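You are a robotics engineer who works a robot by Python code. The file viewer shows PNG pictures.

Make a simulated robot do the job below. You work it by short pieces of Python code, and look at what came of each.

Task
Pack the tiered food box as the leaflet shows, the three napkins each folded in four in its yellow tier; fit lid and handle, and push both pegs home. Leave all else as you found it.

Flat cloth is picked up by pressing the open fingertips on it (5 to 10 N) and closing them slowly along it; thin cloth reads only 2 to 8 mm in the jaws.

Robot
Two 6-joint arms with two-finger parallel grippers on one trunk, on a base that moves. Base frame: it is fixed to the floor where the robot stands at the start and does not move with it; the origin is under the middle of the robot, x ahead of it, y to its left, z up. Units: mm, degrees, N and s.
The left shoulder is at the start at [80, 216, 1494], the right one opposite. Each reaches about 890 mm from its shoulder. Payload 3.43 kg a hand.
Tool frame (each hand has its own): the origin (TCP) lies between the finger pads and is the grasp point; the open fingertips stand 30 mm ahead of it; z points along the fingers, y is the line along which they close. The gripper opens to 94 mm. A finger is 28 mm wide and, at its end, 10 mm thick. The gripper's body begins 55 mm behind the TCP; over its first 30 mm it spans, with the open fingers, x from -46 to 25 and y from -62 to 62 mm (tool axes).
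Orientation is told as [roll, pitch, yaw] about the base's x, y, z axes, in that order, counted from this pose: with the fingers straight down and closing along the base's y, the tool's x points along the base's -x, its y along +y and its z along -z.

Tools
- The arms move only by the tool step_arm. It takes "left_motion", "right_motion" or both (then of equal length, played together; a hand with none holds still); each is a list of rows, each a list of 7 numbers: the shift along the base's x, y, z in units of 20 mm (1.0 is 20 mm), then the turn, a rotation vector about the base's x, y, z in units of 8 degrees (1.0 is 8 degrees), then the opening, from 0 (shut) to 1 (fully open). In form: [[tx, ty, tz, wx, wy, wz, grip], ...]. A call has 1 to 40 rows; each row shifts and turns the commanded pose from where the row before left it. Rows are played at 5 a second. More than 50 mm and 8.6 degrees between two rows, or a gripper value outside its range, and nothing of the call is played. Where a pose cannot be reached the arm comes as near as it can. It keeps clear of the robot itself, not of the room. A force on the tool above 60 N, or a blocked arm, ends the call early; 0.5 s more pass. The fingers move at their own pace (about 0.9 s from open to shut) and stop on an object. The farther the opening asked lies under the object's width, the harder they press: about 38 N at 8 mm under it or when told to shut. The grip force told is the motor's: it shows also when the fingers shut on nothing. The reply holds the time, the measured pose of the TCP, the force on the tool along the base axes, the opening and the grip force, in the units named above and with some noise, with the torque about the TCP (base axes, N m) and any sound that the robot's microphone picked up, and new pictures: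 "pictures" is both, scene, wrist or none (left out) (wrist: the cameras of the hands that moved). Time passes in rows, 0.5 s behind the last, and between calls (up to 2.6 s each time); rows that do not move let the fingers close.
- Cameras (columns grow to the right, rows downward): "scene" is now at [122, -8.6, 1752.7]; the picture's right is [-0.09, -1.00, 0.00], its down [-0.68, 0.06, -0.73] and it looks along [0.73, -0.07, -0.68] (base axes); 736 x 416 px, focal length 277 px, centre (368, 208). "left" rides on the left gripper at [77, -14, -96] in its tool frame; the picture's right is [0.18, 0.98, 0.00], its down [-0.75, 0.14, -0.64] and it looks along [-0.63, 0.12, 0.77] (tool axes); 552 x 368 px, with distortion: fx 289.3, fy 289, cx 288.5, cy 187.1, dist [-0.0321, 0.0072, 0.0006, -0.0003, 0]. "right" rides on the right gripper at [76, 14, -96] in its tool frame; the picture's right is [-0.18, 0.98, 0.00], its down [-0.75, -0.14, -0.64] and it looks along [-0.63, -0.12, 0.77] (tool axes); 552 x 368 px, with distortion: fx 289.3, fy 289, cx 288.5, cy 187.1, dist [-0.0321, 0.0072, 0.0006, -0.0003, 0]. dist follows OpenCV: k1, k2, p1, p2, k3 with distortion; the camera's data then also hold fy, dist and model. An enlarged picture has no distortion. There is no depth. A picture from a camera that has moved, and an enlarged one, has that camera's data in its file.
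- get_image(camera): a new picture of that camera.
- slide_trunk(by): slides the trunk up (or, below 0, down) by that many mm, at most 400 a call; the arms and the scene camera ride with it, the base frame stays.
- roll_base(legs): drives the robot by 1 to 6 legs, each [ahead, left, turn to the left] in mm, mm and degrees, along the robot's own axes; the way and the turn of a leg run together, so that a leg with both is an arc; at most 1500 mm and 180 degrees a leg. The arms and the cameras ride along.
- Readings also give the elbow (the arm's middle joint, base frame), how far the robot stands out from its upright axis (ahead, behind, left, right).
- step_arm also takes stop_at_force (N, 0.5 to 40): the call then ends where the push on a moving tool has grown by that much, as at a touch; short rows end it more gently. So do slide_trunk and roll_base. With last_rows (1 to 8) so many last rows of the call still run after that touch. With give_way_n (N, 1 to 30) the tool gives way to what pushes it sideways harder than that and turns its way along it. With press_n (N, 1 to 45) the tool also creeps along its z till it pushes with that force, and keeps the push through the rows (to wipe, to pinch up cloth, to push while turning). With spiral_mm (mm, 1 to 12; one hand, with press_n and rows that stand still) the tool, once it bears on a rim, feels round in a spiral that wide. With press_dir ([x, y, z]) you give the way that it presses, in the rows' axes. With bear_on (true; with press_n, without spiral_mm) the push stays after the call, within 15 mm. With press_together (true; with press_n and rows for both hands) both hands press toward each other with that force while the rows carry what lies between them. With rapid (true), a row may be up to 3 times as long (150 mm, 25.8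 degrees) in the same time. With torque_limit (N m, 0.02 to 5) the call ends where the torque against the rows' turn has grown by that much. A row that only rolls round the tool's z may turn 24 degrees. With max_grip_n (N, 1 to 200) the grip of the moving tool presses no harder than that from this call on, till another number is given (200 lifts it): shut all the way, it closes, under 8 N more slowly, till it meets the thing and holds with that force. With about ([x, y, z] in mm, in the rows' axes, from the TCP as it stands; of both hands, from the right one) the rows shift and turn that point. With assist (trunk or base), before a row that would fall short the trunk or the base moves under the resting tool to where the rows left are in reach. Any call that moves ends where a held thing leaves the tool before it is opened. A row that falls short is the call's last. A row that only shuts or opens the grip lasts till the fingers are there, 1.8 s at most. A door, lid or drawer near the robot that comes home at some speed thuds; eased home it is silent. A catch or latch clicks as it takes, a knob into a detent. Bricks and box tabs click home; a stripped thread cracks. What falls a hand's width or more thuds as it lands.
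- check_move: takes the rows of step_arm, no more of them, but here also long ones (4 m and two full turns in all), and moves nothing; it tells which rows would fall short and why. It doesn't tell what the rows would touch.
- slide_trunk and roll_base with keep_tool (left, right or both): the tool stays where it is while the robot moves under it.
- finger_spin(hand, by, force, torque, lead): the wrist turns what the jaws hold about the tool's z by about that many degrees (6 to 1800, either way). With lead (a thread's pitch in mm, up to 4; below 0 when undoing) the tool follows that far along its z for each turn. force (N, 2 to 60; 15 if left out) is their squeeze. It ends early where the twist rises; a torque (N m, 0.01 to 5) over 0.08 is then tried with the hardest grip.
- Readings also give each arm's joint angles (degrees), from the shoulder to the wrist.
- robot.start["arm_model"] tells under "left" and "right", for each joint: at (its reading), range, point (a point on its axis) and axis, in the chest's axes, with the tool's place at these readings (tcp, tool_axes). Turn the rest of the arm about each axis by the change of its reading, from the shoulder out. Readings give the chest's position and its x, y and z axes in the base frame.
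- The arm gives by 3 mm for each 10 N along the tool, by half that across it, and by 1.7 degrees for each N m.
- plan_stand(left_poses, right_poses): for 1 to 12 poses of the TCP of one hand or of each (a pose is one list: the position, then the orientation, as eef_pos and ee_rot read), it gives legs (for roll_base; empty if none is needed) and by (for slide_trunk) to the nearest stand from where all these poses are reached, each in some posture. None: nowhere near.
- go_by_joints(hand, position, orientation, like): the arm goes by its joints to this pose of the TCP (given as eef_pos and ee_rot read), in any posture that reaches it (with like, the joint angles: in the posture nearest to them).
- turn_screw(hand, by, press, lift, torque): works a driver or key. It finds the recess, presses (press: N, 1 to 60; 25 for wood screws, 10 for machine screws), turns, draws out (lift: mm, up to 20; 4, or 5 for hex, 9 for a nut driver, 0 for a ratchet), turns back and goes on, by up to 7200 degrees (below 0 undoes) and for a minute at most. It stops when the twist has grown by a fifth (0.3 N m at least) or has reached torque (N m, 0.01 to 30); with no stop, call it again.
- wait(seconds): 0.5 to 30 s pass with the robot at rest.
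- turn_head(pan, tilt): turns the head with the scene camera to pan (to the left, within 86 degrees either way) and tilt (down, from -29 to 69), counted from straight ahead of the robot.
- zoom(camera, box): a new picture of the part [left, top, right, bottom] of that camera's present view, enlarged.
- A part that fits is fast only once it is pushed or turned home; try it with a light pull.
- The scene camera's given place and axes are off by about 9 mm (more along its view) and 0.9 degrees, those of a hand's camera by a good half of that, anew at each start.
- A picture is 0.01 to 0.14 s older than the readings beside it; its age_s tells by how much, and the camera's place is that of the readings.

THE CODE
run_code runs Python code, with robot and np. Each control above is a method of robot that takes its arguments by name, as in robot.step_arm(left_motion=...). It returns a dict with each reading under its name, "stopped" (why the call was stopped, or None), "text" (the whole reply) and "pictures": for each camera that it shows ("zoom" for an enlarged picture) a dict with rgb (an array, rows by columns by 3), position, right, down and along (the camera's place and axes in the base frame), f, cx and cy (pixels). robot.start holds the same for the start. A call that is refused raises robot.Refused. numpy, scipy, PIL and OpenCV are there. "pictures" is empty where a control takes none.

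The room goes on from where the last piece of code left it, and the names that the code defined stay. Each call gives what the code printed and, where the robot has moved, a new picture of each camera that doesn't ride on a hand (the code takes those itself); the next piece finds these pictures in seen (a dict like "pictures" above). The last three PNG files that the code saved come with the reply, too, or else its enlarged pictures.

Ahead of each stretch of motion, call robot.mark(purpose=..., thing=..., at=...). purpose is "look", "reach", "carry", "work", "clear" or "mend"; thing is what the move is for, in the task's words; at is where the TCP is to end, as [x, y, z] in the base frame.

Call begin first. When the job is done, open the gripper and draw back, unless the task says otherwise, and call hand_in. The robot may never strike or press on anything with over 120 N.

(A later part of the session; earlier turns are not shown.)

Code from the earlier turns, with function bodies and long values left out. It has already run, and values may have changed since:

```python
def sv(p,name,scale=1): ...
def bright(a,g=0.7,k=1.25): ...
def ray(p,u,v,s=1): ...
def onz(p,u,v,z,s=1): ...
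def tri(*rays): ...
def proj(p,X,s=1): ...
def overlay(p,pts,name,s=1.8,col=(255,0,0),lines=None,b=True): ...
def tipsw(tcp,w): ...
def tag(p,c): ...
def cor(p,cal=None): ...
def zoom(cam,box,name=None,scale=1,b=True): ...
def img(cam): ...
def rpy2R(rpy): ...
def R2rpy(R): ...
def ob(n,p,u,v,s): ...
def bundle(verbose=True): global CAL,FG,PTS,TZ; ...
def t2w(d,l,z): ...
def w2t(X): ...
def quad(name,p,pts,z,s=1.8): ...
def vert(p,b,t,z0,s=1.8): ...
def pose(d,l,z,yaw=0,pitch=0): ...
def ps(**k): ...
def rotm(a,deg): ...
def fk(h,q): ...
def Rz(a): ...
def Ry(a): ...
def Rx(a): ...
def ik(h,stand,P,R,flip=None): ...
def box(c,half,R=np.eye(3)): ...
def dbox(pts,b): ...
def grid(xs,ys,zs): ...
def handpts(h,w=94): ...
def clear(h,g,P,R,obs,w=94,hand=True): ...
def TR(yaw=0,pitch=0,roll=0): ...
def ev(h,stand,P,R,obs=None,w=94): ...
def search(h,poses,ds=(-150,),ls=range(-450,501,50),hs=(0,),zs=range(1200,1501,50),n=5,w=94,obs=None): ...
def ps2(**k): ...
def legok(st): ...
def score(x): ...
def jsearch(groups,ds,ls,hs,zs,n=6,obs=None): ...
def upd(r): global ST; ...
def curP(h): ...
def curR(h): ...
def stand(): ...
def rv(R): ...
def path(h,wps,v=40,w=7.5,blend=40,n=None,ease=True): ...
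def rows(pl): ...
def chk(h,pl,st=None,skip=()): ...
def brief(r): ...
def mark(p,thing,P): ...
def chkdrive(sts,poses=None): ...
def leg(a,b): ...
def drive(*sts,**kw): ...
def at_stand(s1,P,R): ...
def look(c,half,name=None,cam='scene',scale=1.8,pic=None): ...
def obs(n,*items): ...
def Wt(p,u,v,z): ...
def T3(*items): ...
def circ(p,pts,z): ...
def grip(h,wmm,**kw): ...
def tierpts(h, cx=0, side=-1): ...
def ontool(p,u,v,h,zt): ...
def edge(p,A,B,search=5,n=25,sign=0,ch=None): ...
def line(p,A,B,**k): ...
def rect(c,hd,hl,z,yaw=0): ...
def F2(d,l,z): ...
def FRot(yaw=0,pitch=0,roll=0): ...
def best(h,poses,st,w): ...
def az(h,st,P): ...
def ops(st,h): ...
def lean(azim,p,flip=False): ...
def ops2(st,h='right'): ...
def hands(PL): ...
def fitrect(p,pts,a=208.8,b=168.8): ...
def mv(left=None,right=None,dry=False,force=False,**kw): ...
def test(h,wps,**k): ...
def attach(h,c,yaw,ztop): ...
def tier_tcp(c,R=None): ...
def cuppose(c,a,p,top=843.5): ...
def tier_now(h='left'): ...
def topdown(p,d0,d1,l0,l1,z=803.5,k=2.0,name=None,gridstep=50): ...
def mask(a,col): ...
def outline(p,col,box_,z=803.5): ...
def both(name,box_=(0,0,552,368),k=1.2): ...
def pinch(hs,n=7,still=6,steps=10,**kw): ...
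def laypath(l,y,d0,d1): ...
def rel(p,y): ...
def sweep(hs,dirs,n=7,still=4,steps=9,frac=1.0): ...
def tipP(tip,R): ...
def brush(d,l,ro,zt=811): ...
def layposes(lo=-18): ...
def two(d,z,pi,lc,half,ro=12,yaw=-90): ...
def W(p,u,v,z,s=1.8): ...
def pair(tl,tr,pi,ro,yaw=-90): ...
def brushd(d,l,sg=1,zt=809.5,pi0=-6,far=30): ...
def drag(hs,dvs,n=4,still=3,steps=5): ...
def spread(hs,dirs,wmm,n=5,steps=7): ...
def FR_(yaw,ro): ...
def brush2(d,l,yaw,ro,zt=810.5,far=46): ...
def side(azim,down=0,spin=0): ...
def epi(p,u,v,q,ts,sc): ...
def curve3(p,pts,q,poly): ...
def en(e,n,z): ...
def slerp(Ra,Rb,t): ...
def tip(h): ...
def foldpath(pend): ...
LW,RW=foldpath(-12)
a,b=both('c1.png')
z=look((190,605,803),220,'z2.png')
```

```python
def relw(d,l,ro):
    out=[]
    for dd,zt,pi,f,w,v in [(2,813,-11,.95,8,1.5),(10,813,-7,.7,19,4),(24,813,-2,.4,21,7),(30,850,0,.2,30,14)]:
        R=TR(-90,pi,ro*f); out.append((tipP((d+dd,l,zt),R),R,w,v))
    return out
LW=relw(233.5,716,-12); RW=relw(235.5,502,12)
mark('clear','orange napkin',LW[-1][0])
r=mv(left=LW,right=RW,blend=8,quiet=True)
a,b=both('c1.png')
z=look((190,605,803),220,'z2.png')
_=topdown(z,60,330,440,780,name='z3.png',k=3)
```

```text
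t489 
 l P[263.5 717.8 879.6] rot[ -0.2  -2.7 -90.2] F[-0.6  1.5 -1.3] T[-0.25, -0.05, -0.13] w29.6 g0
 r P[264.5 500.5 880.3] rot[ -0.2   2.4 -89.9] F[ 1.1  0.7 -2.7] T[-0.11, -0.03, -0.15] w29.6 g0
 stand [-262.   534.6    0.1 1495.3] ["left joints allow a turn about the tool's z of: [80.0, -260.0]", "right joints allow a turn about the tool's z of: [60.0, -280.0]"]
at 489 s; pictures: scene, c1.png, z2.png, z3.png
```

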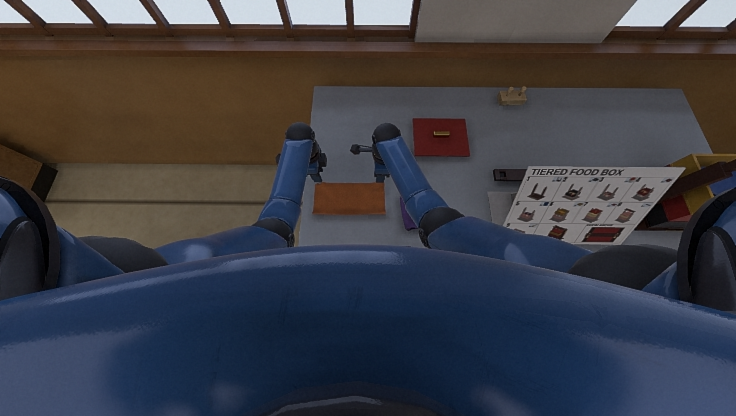

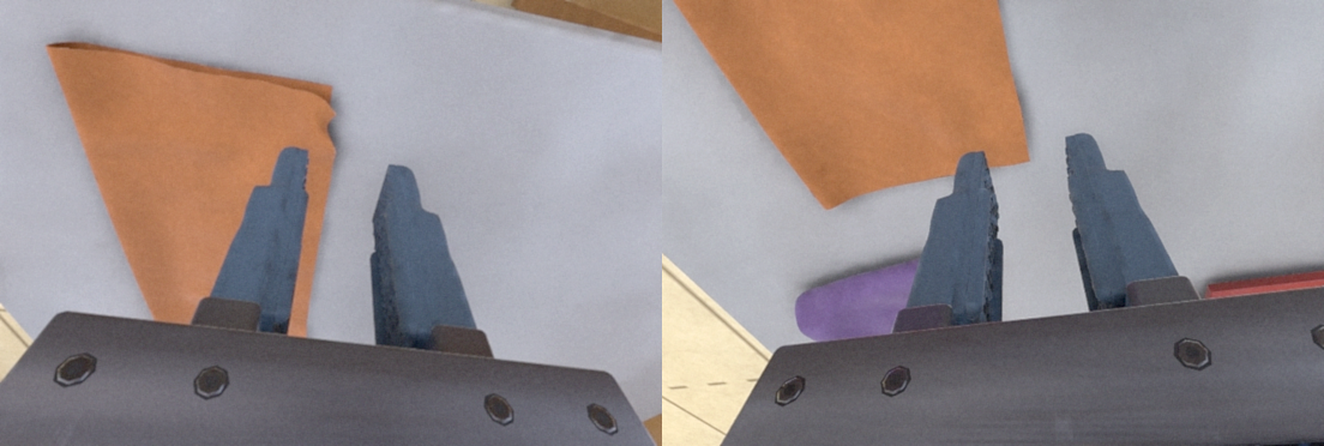

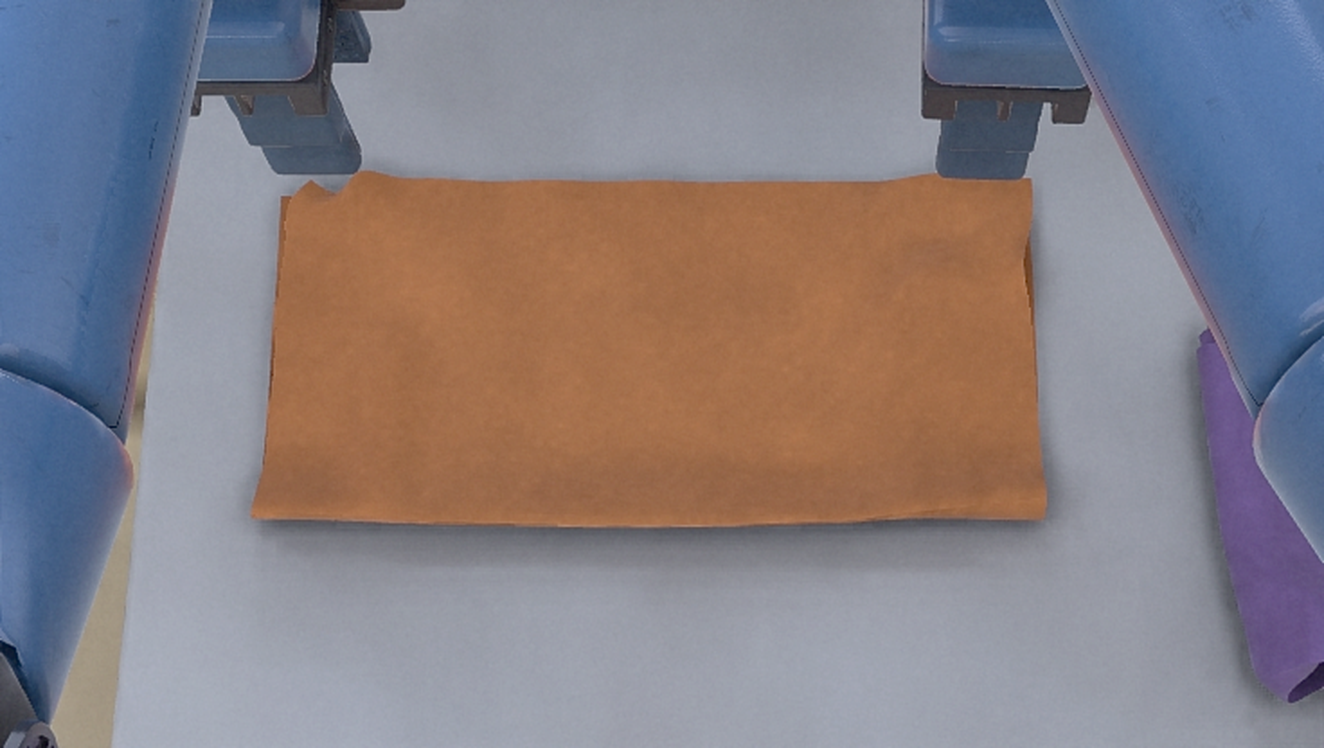

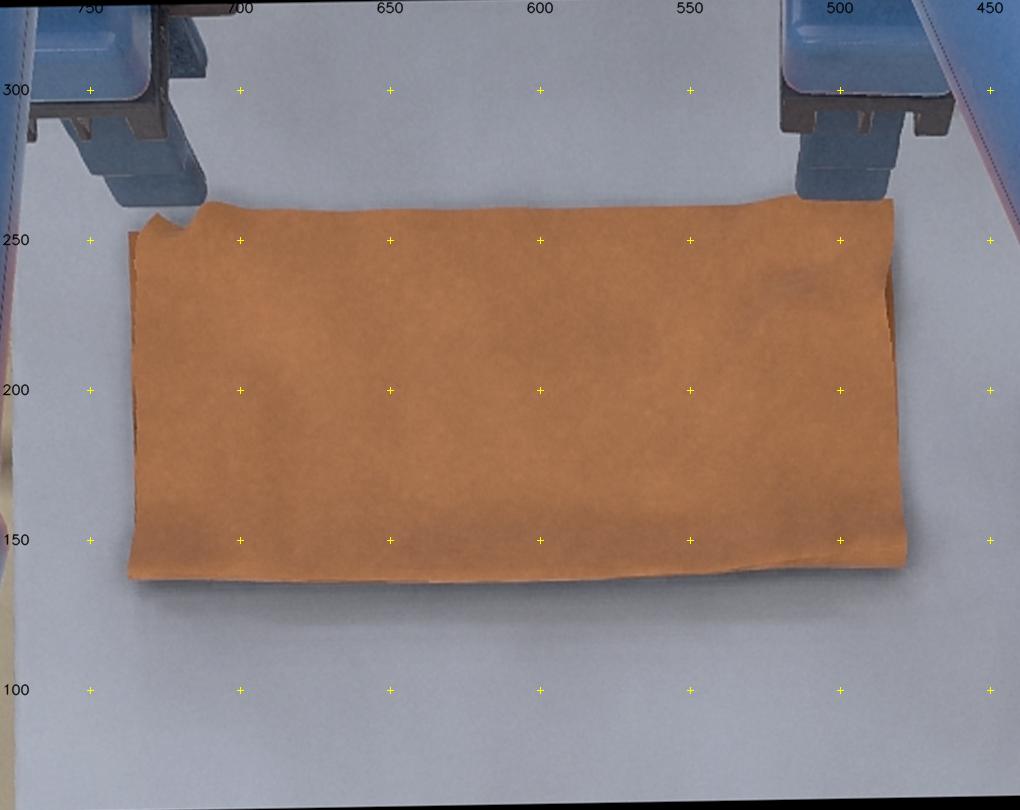

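```python
R0=TR(0,0,-1.4)
LW=[((225,721,885),TR(-35,0,-1),40),((198,722,858),R0,45),((198,722,833.5),R0,45,9)]
RW=[((230,450,930),TR(-60),35),((150,300,960),TR(0,10),45)]
PL=mv(left=LW,right=RW,dry=True,v=25); print(hands(PL))
mark('reach','orange napkin',LW[-1][0])
r=mv(left=LW,right=RW,v=25,quiet=True)
a=zoom('left',[0,0,552,368],'z1.png',2.4)
z=look((190,605,803),220,'z2.png')
```

```text
left rows 16 clear (30, 'table', 16) margin 29 D 608 qend [-4.0, 7.0, 0.0, 72.0, 1.0, -78.0, 3.0]
right rows 16 clear (77, 'table', 0) margin 20 D 631 qend [4.0, -9.0, 0.0, 111.0, 1.0, -92.0, -4.0]
every row is in reach
(78, 0)
t492 
 l P[198.4 721.3 833.7] rot[-1.5  0.2  0.2] F[-0.6  1.7 -1.1] T[-0.2, 0.07, -0.03] w44.8 g0
 r P[150.1 299.7 959.7] rot[ -0.1 -10.4  -0.1] F[ 1.   1.7 -1. ] T[-0.23, 0.12, 0.0] w43.7 g0
 stand [-262.2  534.6    0.1 1495.3] ["left joints allow a turn about the tool's z of: [170.0, -160.0]", "right joints allow a turn about the tool's z of: [170.0, -160.0]"]
at 492 s; pictures: scene, z1.png, z2.png
```

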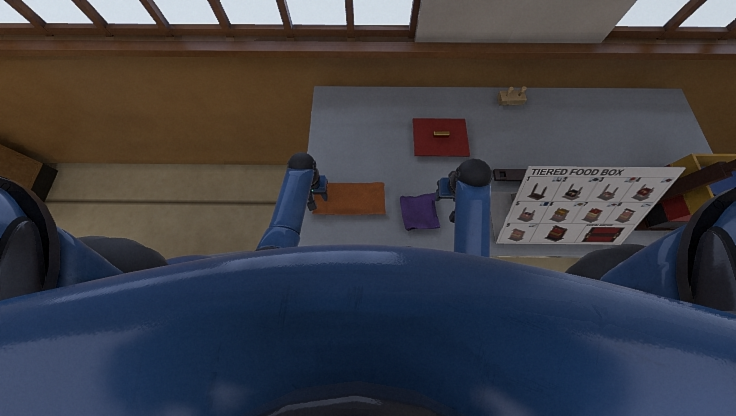

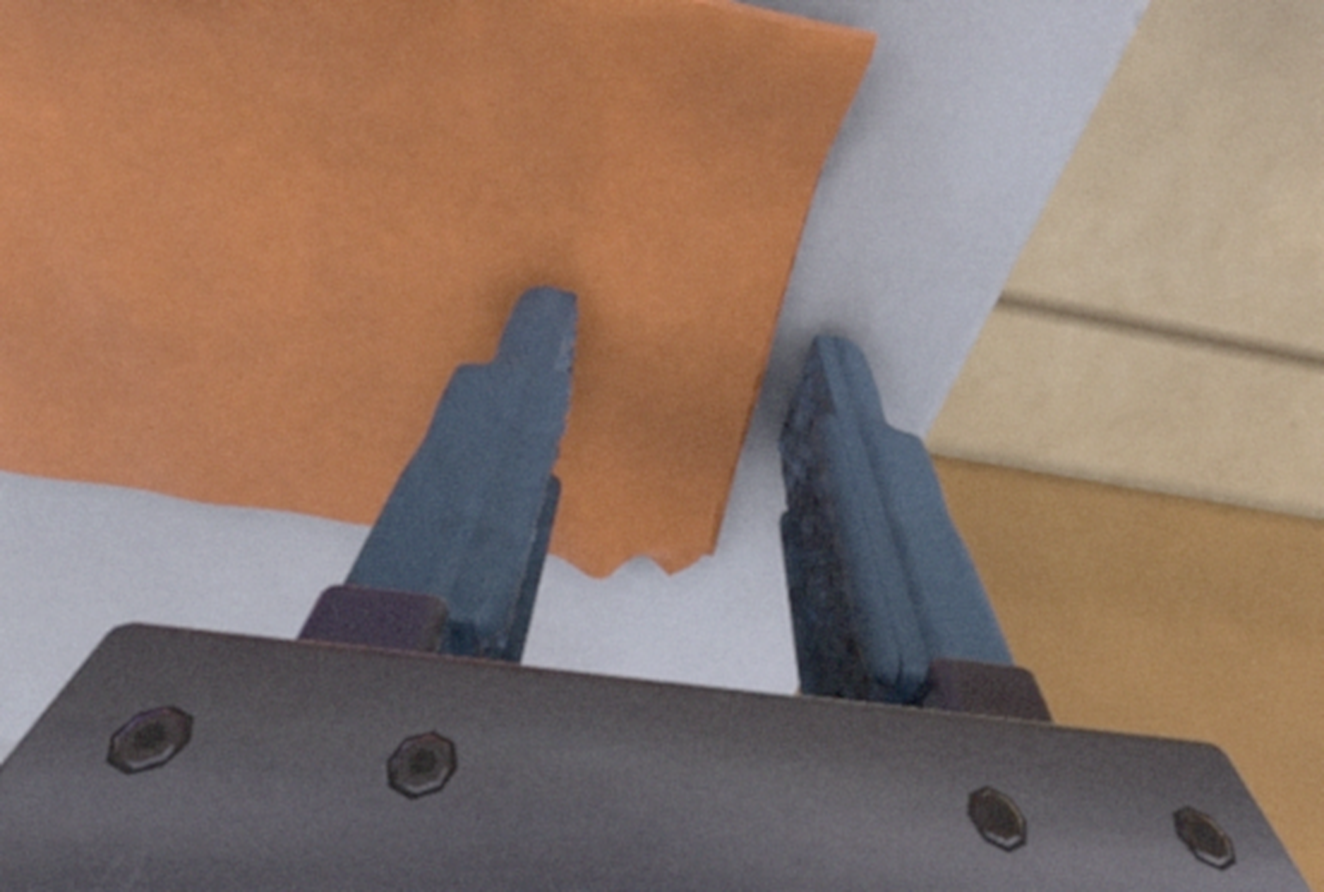

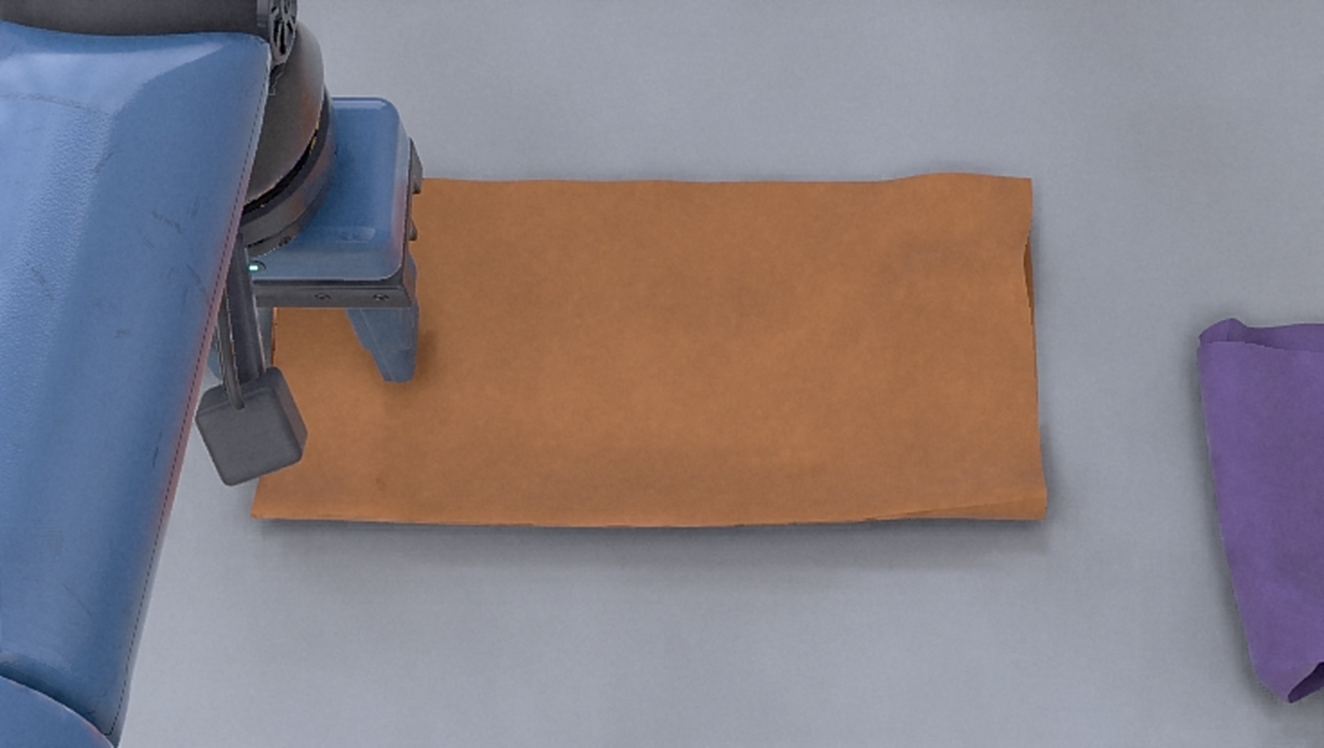

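```python
mark('work','orange napkin',(198,700,833))
r=sweep(['left'],[(0,-1)])
a=zoom('left',[100,0,460,240],'z1.png',2.4)
print(tip('left'))
```

```text
t496 
 l P[198.9 701.  831.4] rot[-1.4  0.   0.4] F[-0.1  1.6  7.1] T[-0.02, 0.31, -0.18] w5.5 g6
 r P[149.8 300.  959.9] rot[ -0.1 -10.4  -0.2] F[ 1.   1.1 -0.7] T[-0.15, 0.16, -0.01] w43.7 g0
 stand [-263.   534.7    0.1 1495.3] ["left joints allow a turn about the tool's z of: [170.0, -160.0]"]
[198.9 700.2 801.4]
at 496 s; pictures: scene, z1.png
```

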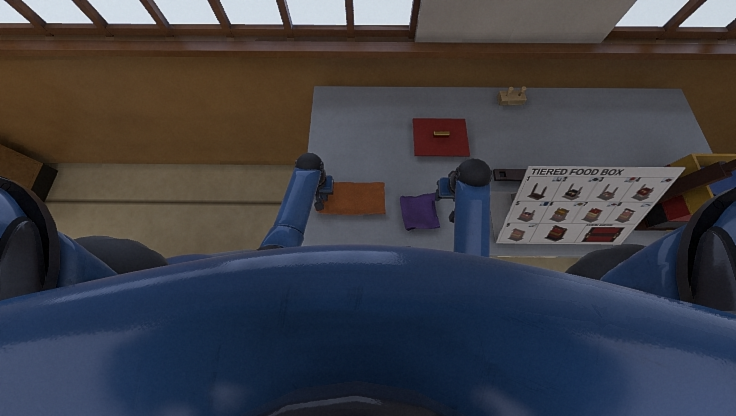

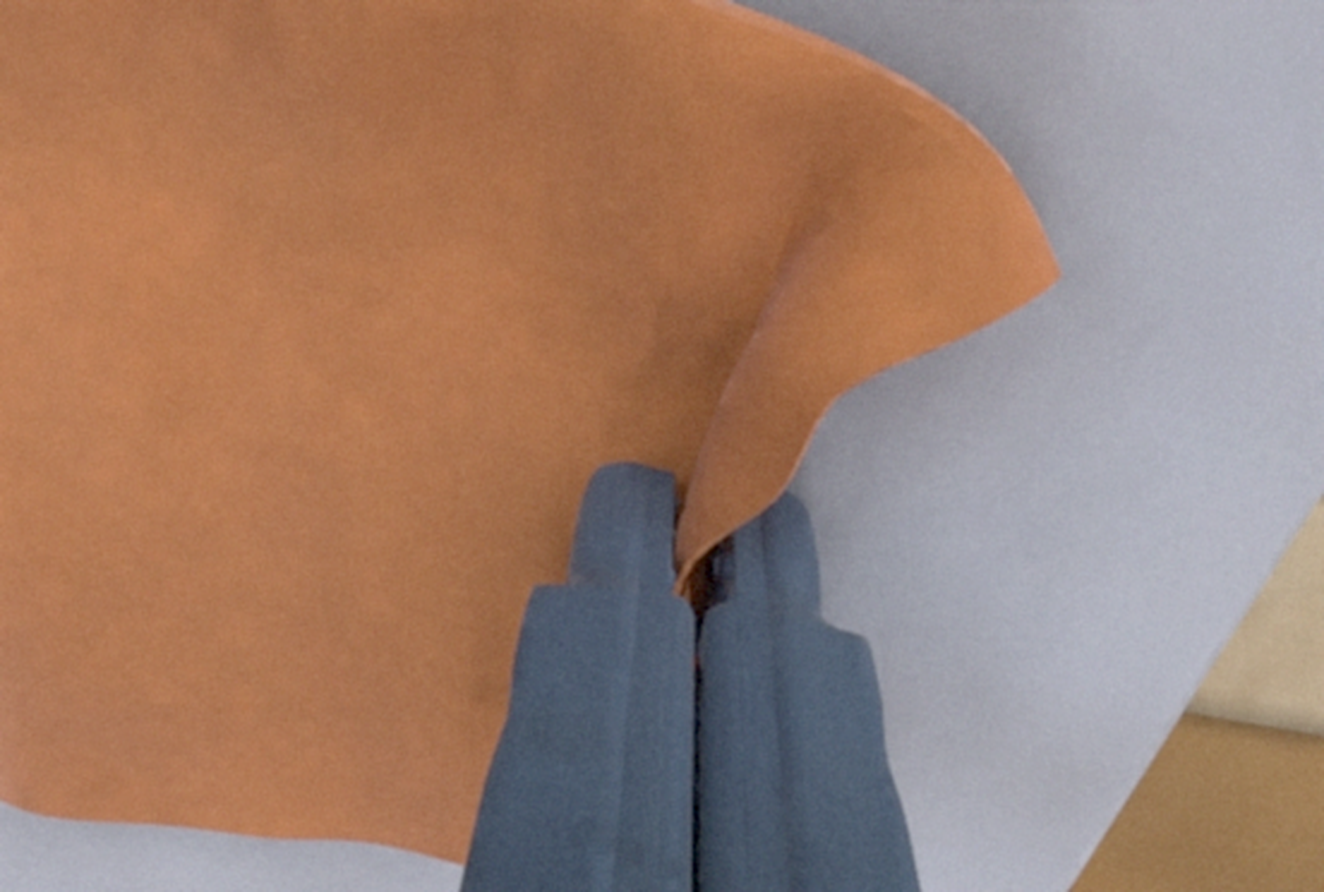

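```python
def tw(d,l,z,ro,w=0,v=None,yaw=0):
    R=TR(yaw,0,ro); return (tipP((d,l,z),R),R,w) if v is None else (tipP((d,l,z),R),R,w,v)
LW=[tw(199,699,812,-1,v=6),tw(199,688,850,0),tw(199,640,884,8)]
mark('work','orange napkin',tw(199,506,815,30)[0])
r=mv(left=LW,v=14,blend=25,quiet=True)
a=zoom('left',[0,0,552,368],'z1.png',2.4)
z=look((190,605,803),220,'z2.png')
```

```text
t499 
 l P[198.4 635.  910.3] rot[ 7.9  0.2 -0.2] F[ 0.1  0.7 -1.7] T[-0.05, 0.15, -0.28] w2.6 g38
 r P[150.3 299.9 959.6] rot[ -0.1 -10.3  -0.2] F[ 0.5  0.9 -0.5] T[-0.21, 0.07, -0.02] w43.7 g0
 stand [-262.1  534.6    0.1 1495.3] ["left joints allow a turn about the tool's z of: [190.0, -150.0]"]
at 499 s; pictures: scene, z1.png, z2.png
```

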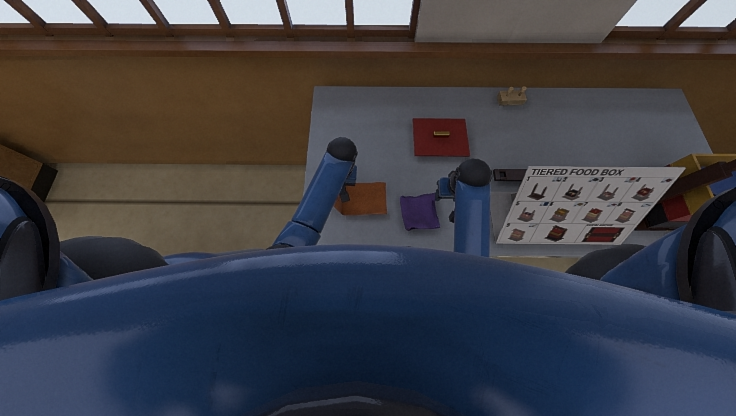

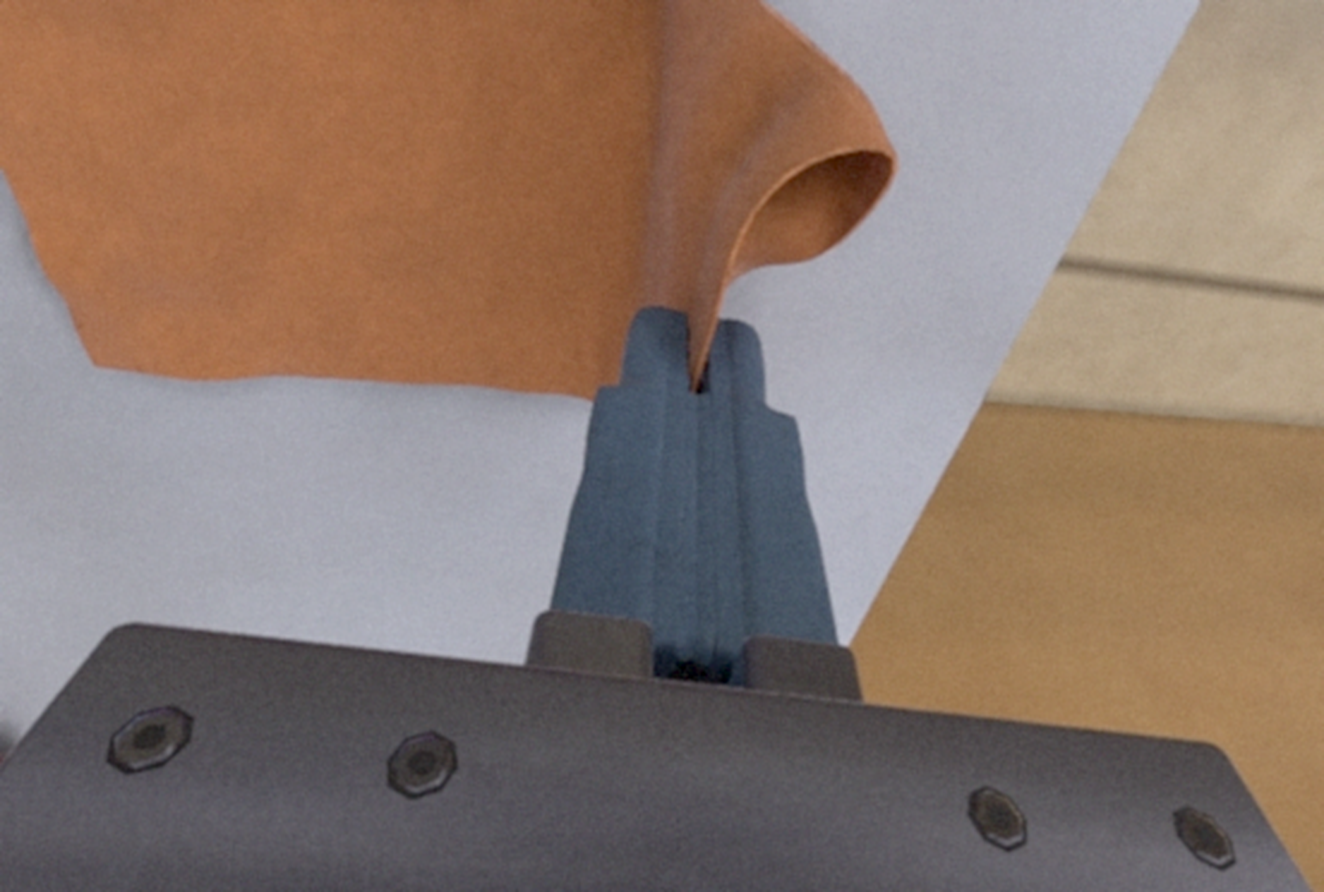

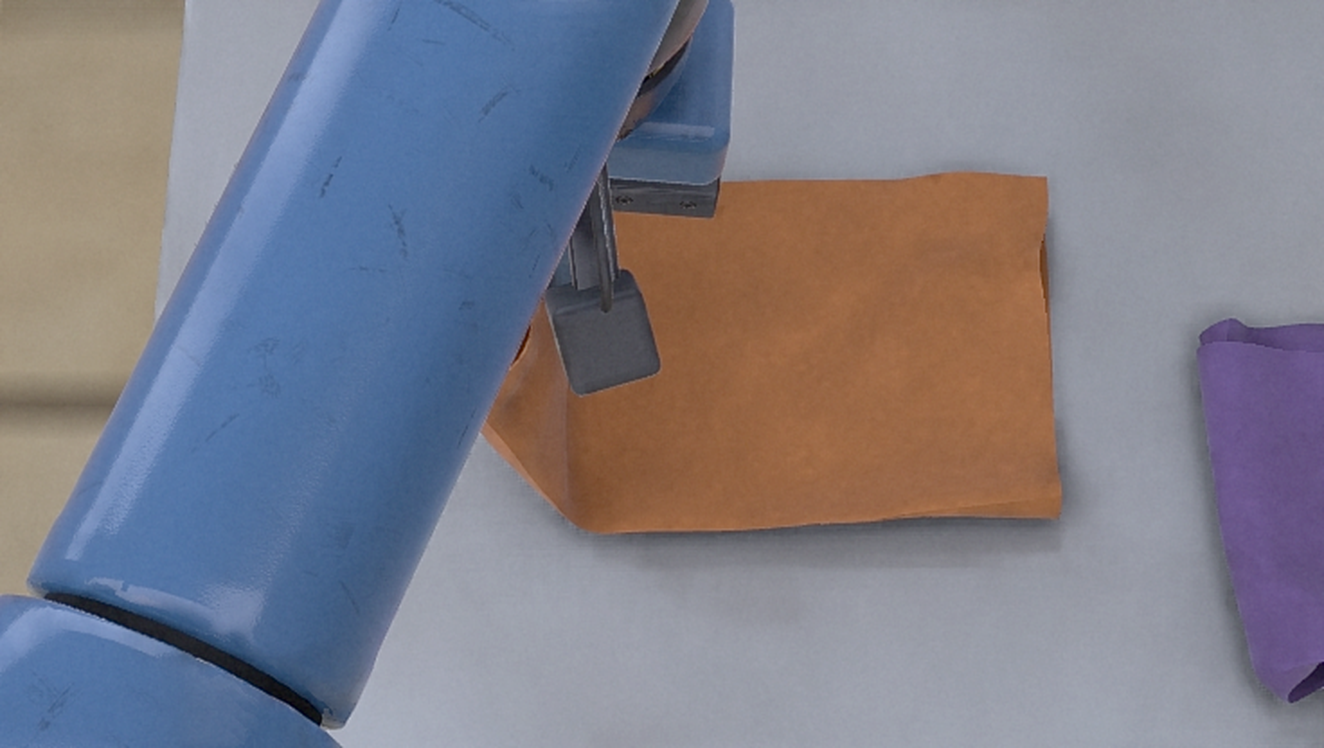

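```python
print(Wt(z,1046,178,805),Wt(z,1060,517,810))
LW=[tw(199,572,879,17),tw(199,522,848,22),tw(199,502,822,22),tw(199,501,814,22,v=6)]
r=mv(left=LW,v=14,blend=20)
a=zoom('left',[0,0,552,368],'z1.png',2.4)
z=look((190,545,803),180,'z2.png')
```

```text
[263.3 477.7 805. ] [139.7 474.  810. ]
left hand would fall short: row 14 (row 14: the arm is stretched; short by 4.0 mm and 0.0 degrees; the last pose is in reach with the trunk moved by -100.0 mm; with assist the robot looks for a place from which the rows are in reach)
Traceback (most recent call last):
  File "code231", line 3, in <module>
    r=mv(left=LW,v=14,blend=20)
  File "code52", line 20, in mv
    if 'every row is in reach' not in t: print(t); raise RuntimeError('not moved')
                                                   ^^^^^^^^^^^^^^^^^^^^^^^^^^^^^^^
RuntimeError: not moved
at 499 s; pictures: scene
```

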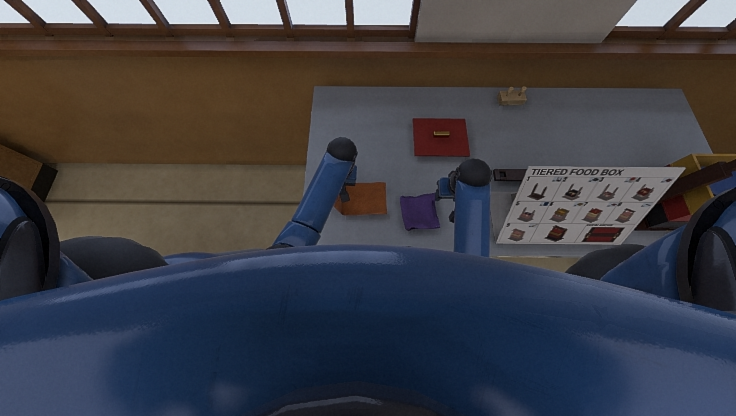

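```python
r=upd(robot.slide_trunk(by=-48,keep_tool='both')); brief(r)
LW=[tw(199,572,879,18),tw(199,522,848,26),tw(199,503,822,26),tw(199,502,814,26,v=6)]
r=mv(left=LW,v=14,blend=20)
a=zoom('left',[0,0,552,368],'z1.png',2.4)
z=look((190,545,803),180,'z2.png')
```

```text
t500 
 l P[198.5 634.9 910.8] rot[ 7.9  0.2 -0.2] F[ 1.7  1.  -1.1] T[-0.21, 0.34, -0.2] w2.6 g38
 r P[150.5 299.9 960.7] rot[ -0.1 -10.3  -0.2] F[ 0.2  1.1 -1. ] T[-0.29, -0.02, 0.04] w43.7 g0
 stand [-262.   534.5    0.1 1447.3] 
left rows 15 clear (31, 'table', 15) margin 10 D 669 qend [-43.0, 34.0, 0.0, 37.0, -19.0, -89.0, 46.0]
t504 
 l P[198.6 489.4 840. ] rot[25.7  0.2  0.1] F[-0.5 -0.3  0.3] T[-0.04, 0.12, -0.1] w2.6 g38
 r P[150.4 300.  960.2] rot[ -0.1 -10.3  -0.2] F[ 0.2  0.9 -0.9] T[-0.26, -0.02, 0.04] w43.7 g0
 stand [-262.2  534.7    0.1 1447.4] ["left joints allow a turn about the tool's z of: [210.0, -120.0]"]
at 504 s; pictures: scene, z1.png, z2.png
```

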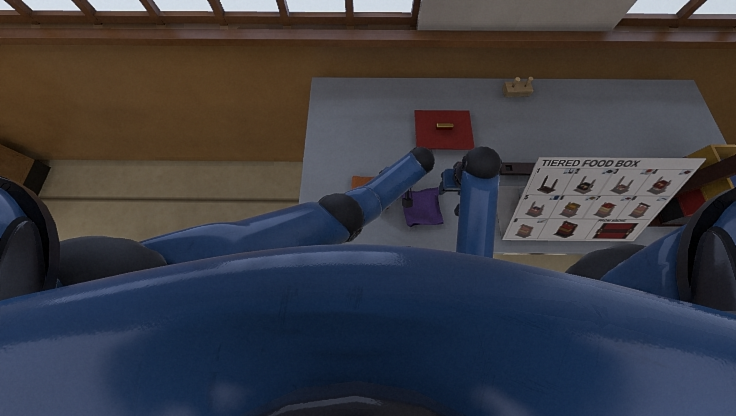

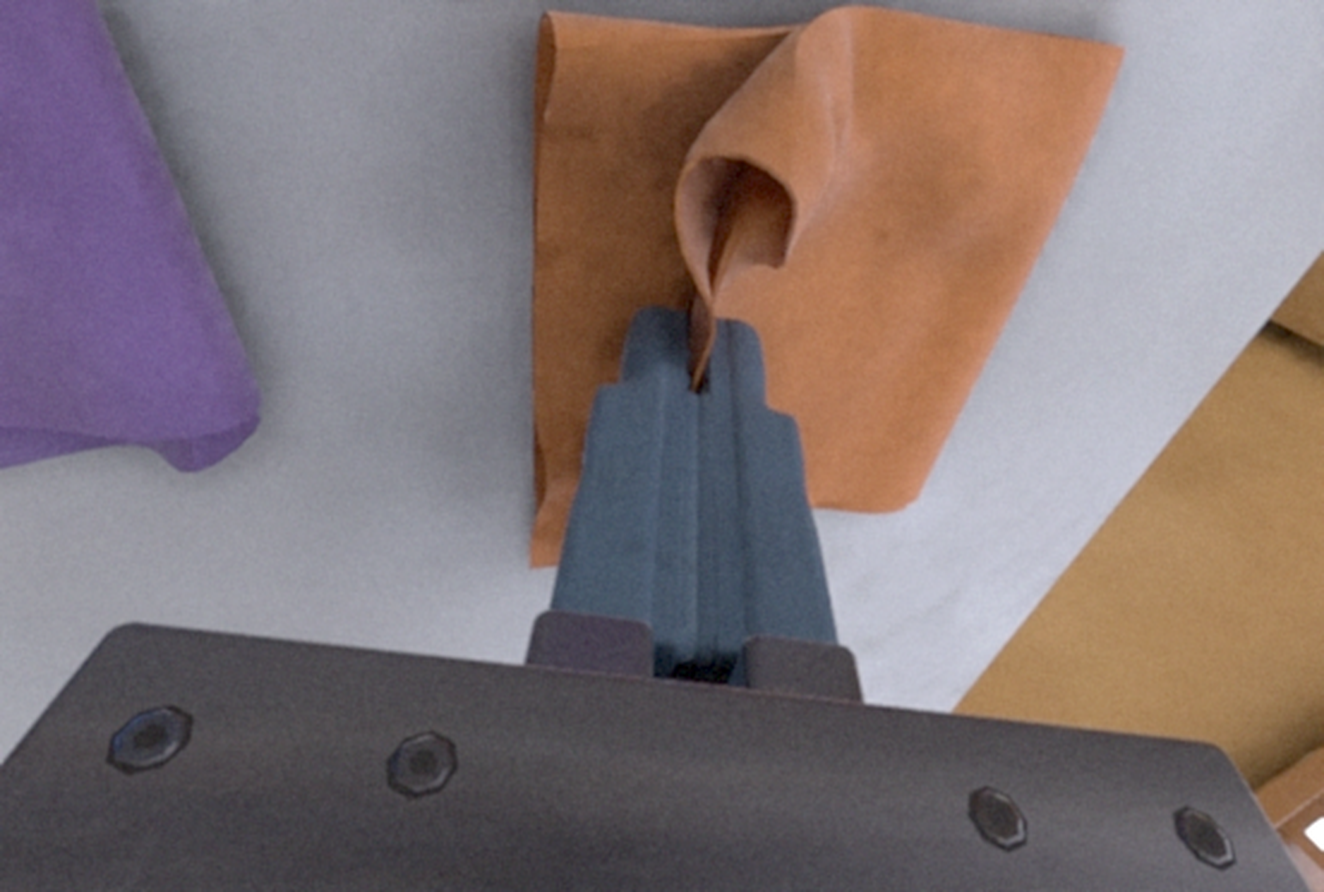

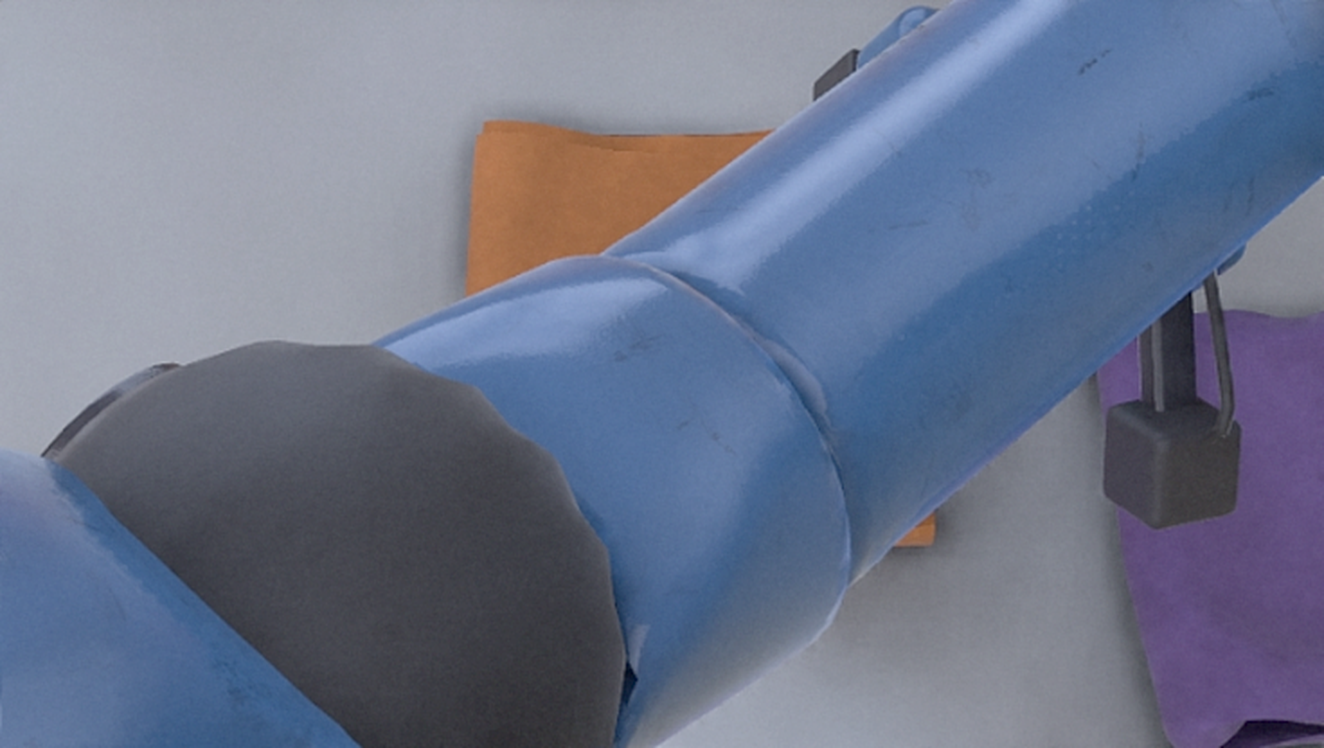

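```python
B_=brush2(199,502,0,26)
mark('clear','orange napkin',B_[-1][0])
r=mv(left=B_[:3],blend=8,quiet=True)
a=zoom('left',[0,0,552,368],'z1.png',2.4)
b=zoom('right',[0,0,552,368],'z2.png',2.4)
```

```text
t505 
 l P[199.2 455.6 841. ] rot[ 0.5 -0.3 -0.1] F[ 1.2  2.1 -1.7] T[-0.42, 0.39, -0.2] w20.4 g0
 r P[150.4 300.  960.2] rot[ -0.1 -10.3  -0.2] F[ 0.2  1.  -0.9] T[-0.3, 0.04, 0.07] w43.7 g0
 stand [-262.2  534.7    0.1 1447.4] ["left joints allow a turn about the tool's z of: [210.0, -130.0]"]
at 505 s; pictures: scene, z1.png, z2.png
```

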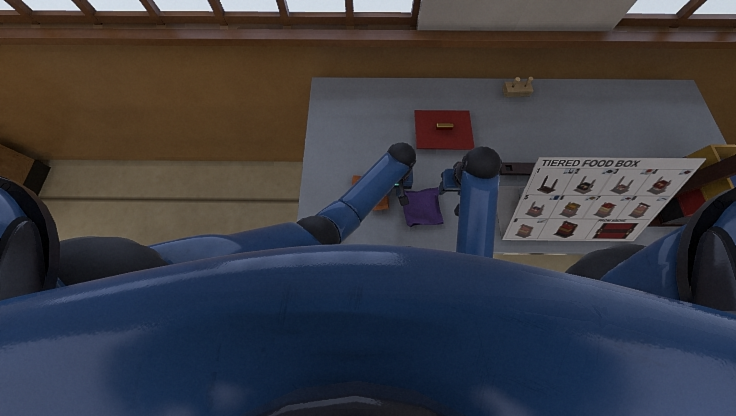

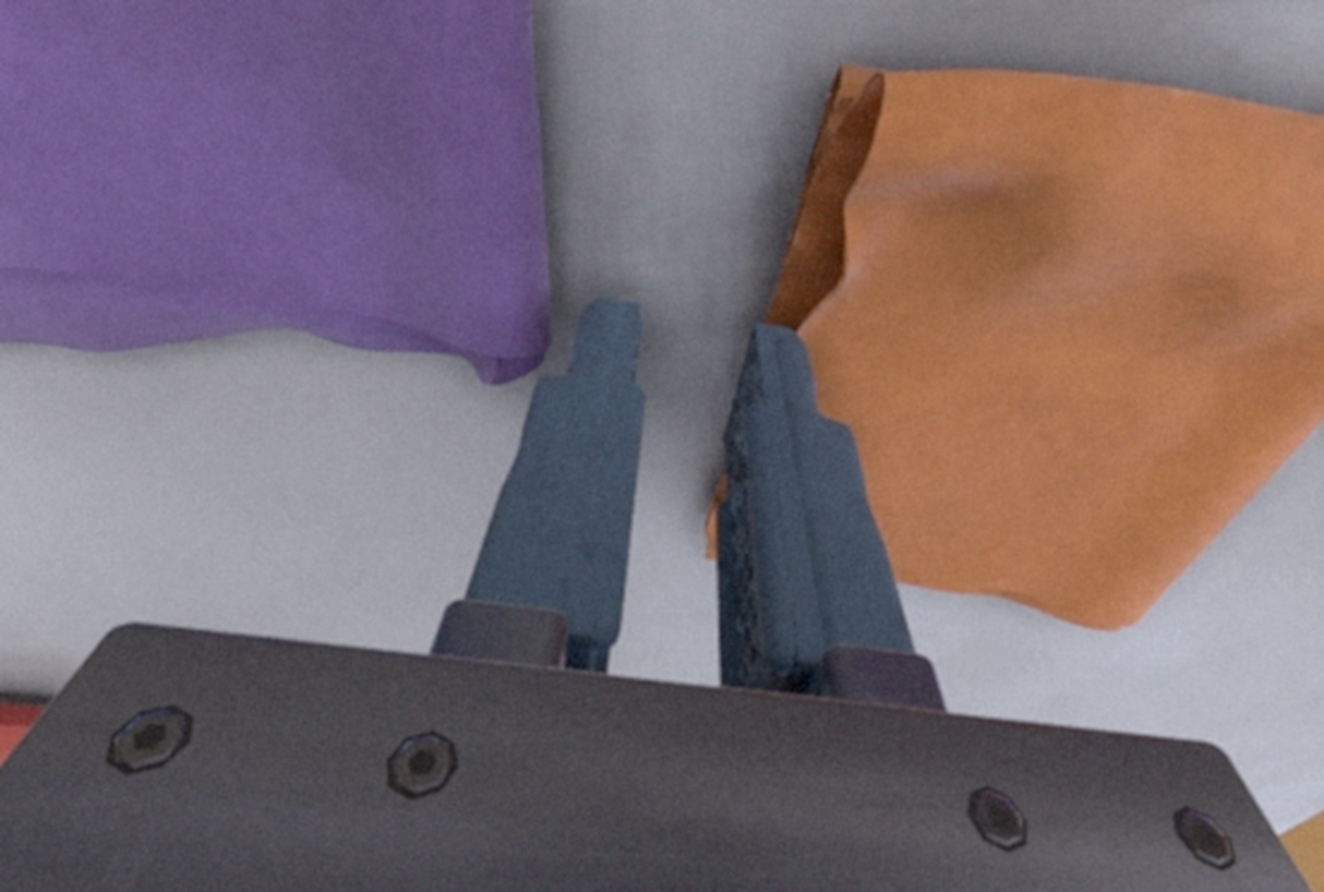

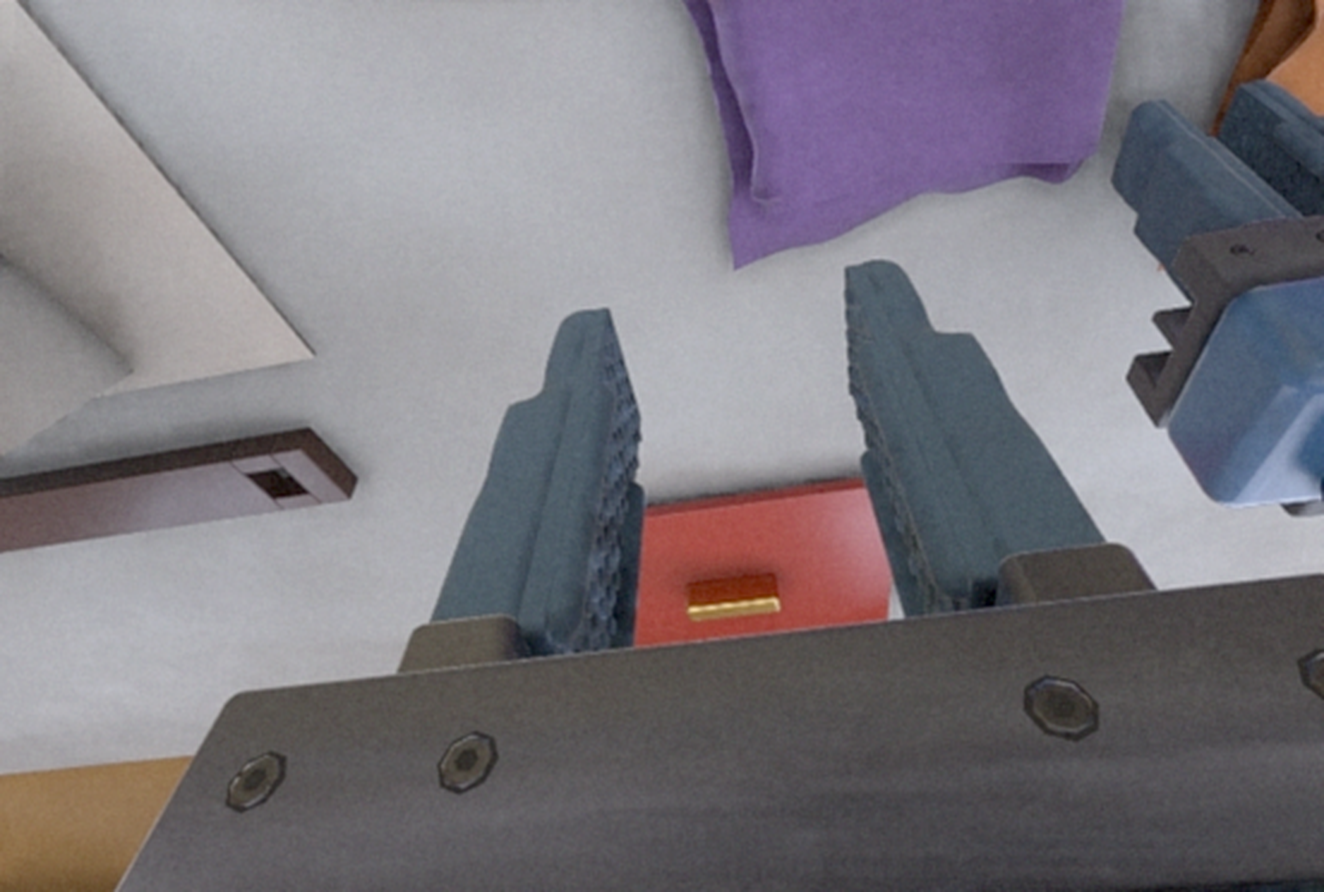

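```python
LW=[((199,455,875),TR(0),26,14),((200,540,925),TR(0),40),((205,600,925),TR(0,0,-2.5),52)]
mark('reach','orange napkin',(198,595,833))
r=mv(left=LW,v=25,quiet=True)
a=zoom('left',[0,0,552,368],'z1.png',2.4)
z=look((170,450,803),220)
_=topdown(z,50,300,270,650,name='z2.png',k=3,z=808)
_=topdown(a,100,300,440,650,name='z3.png',k=4,z=808)
```

```text
t508 
 l P[204.7 599.9 924.6] rot[-2.8  0.1 -0.2] F[-0.5  1.1 -1.6] T[-0.26, 0.09, -0.17] w50.3 g0
 r P[150.5 299.9 960.2] rot[ -0.1 -10.3  -0.2] F[ 0.3  1.2 -1. ] T[-0.42, 0.05, 0.1] w43.7 g0
 stand [-262.1  534.7    0.1 1447.4] ["left joints allow a turn about the tool's z of: [190.0, -150.0]"]
at 508 s; pictures: scene, z1.png, z2.png, z3.png
```

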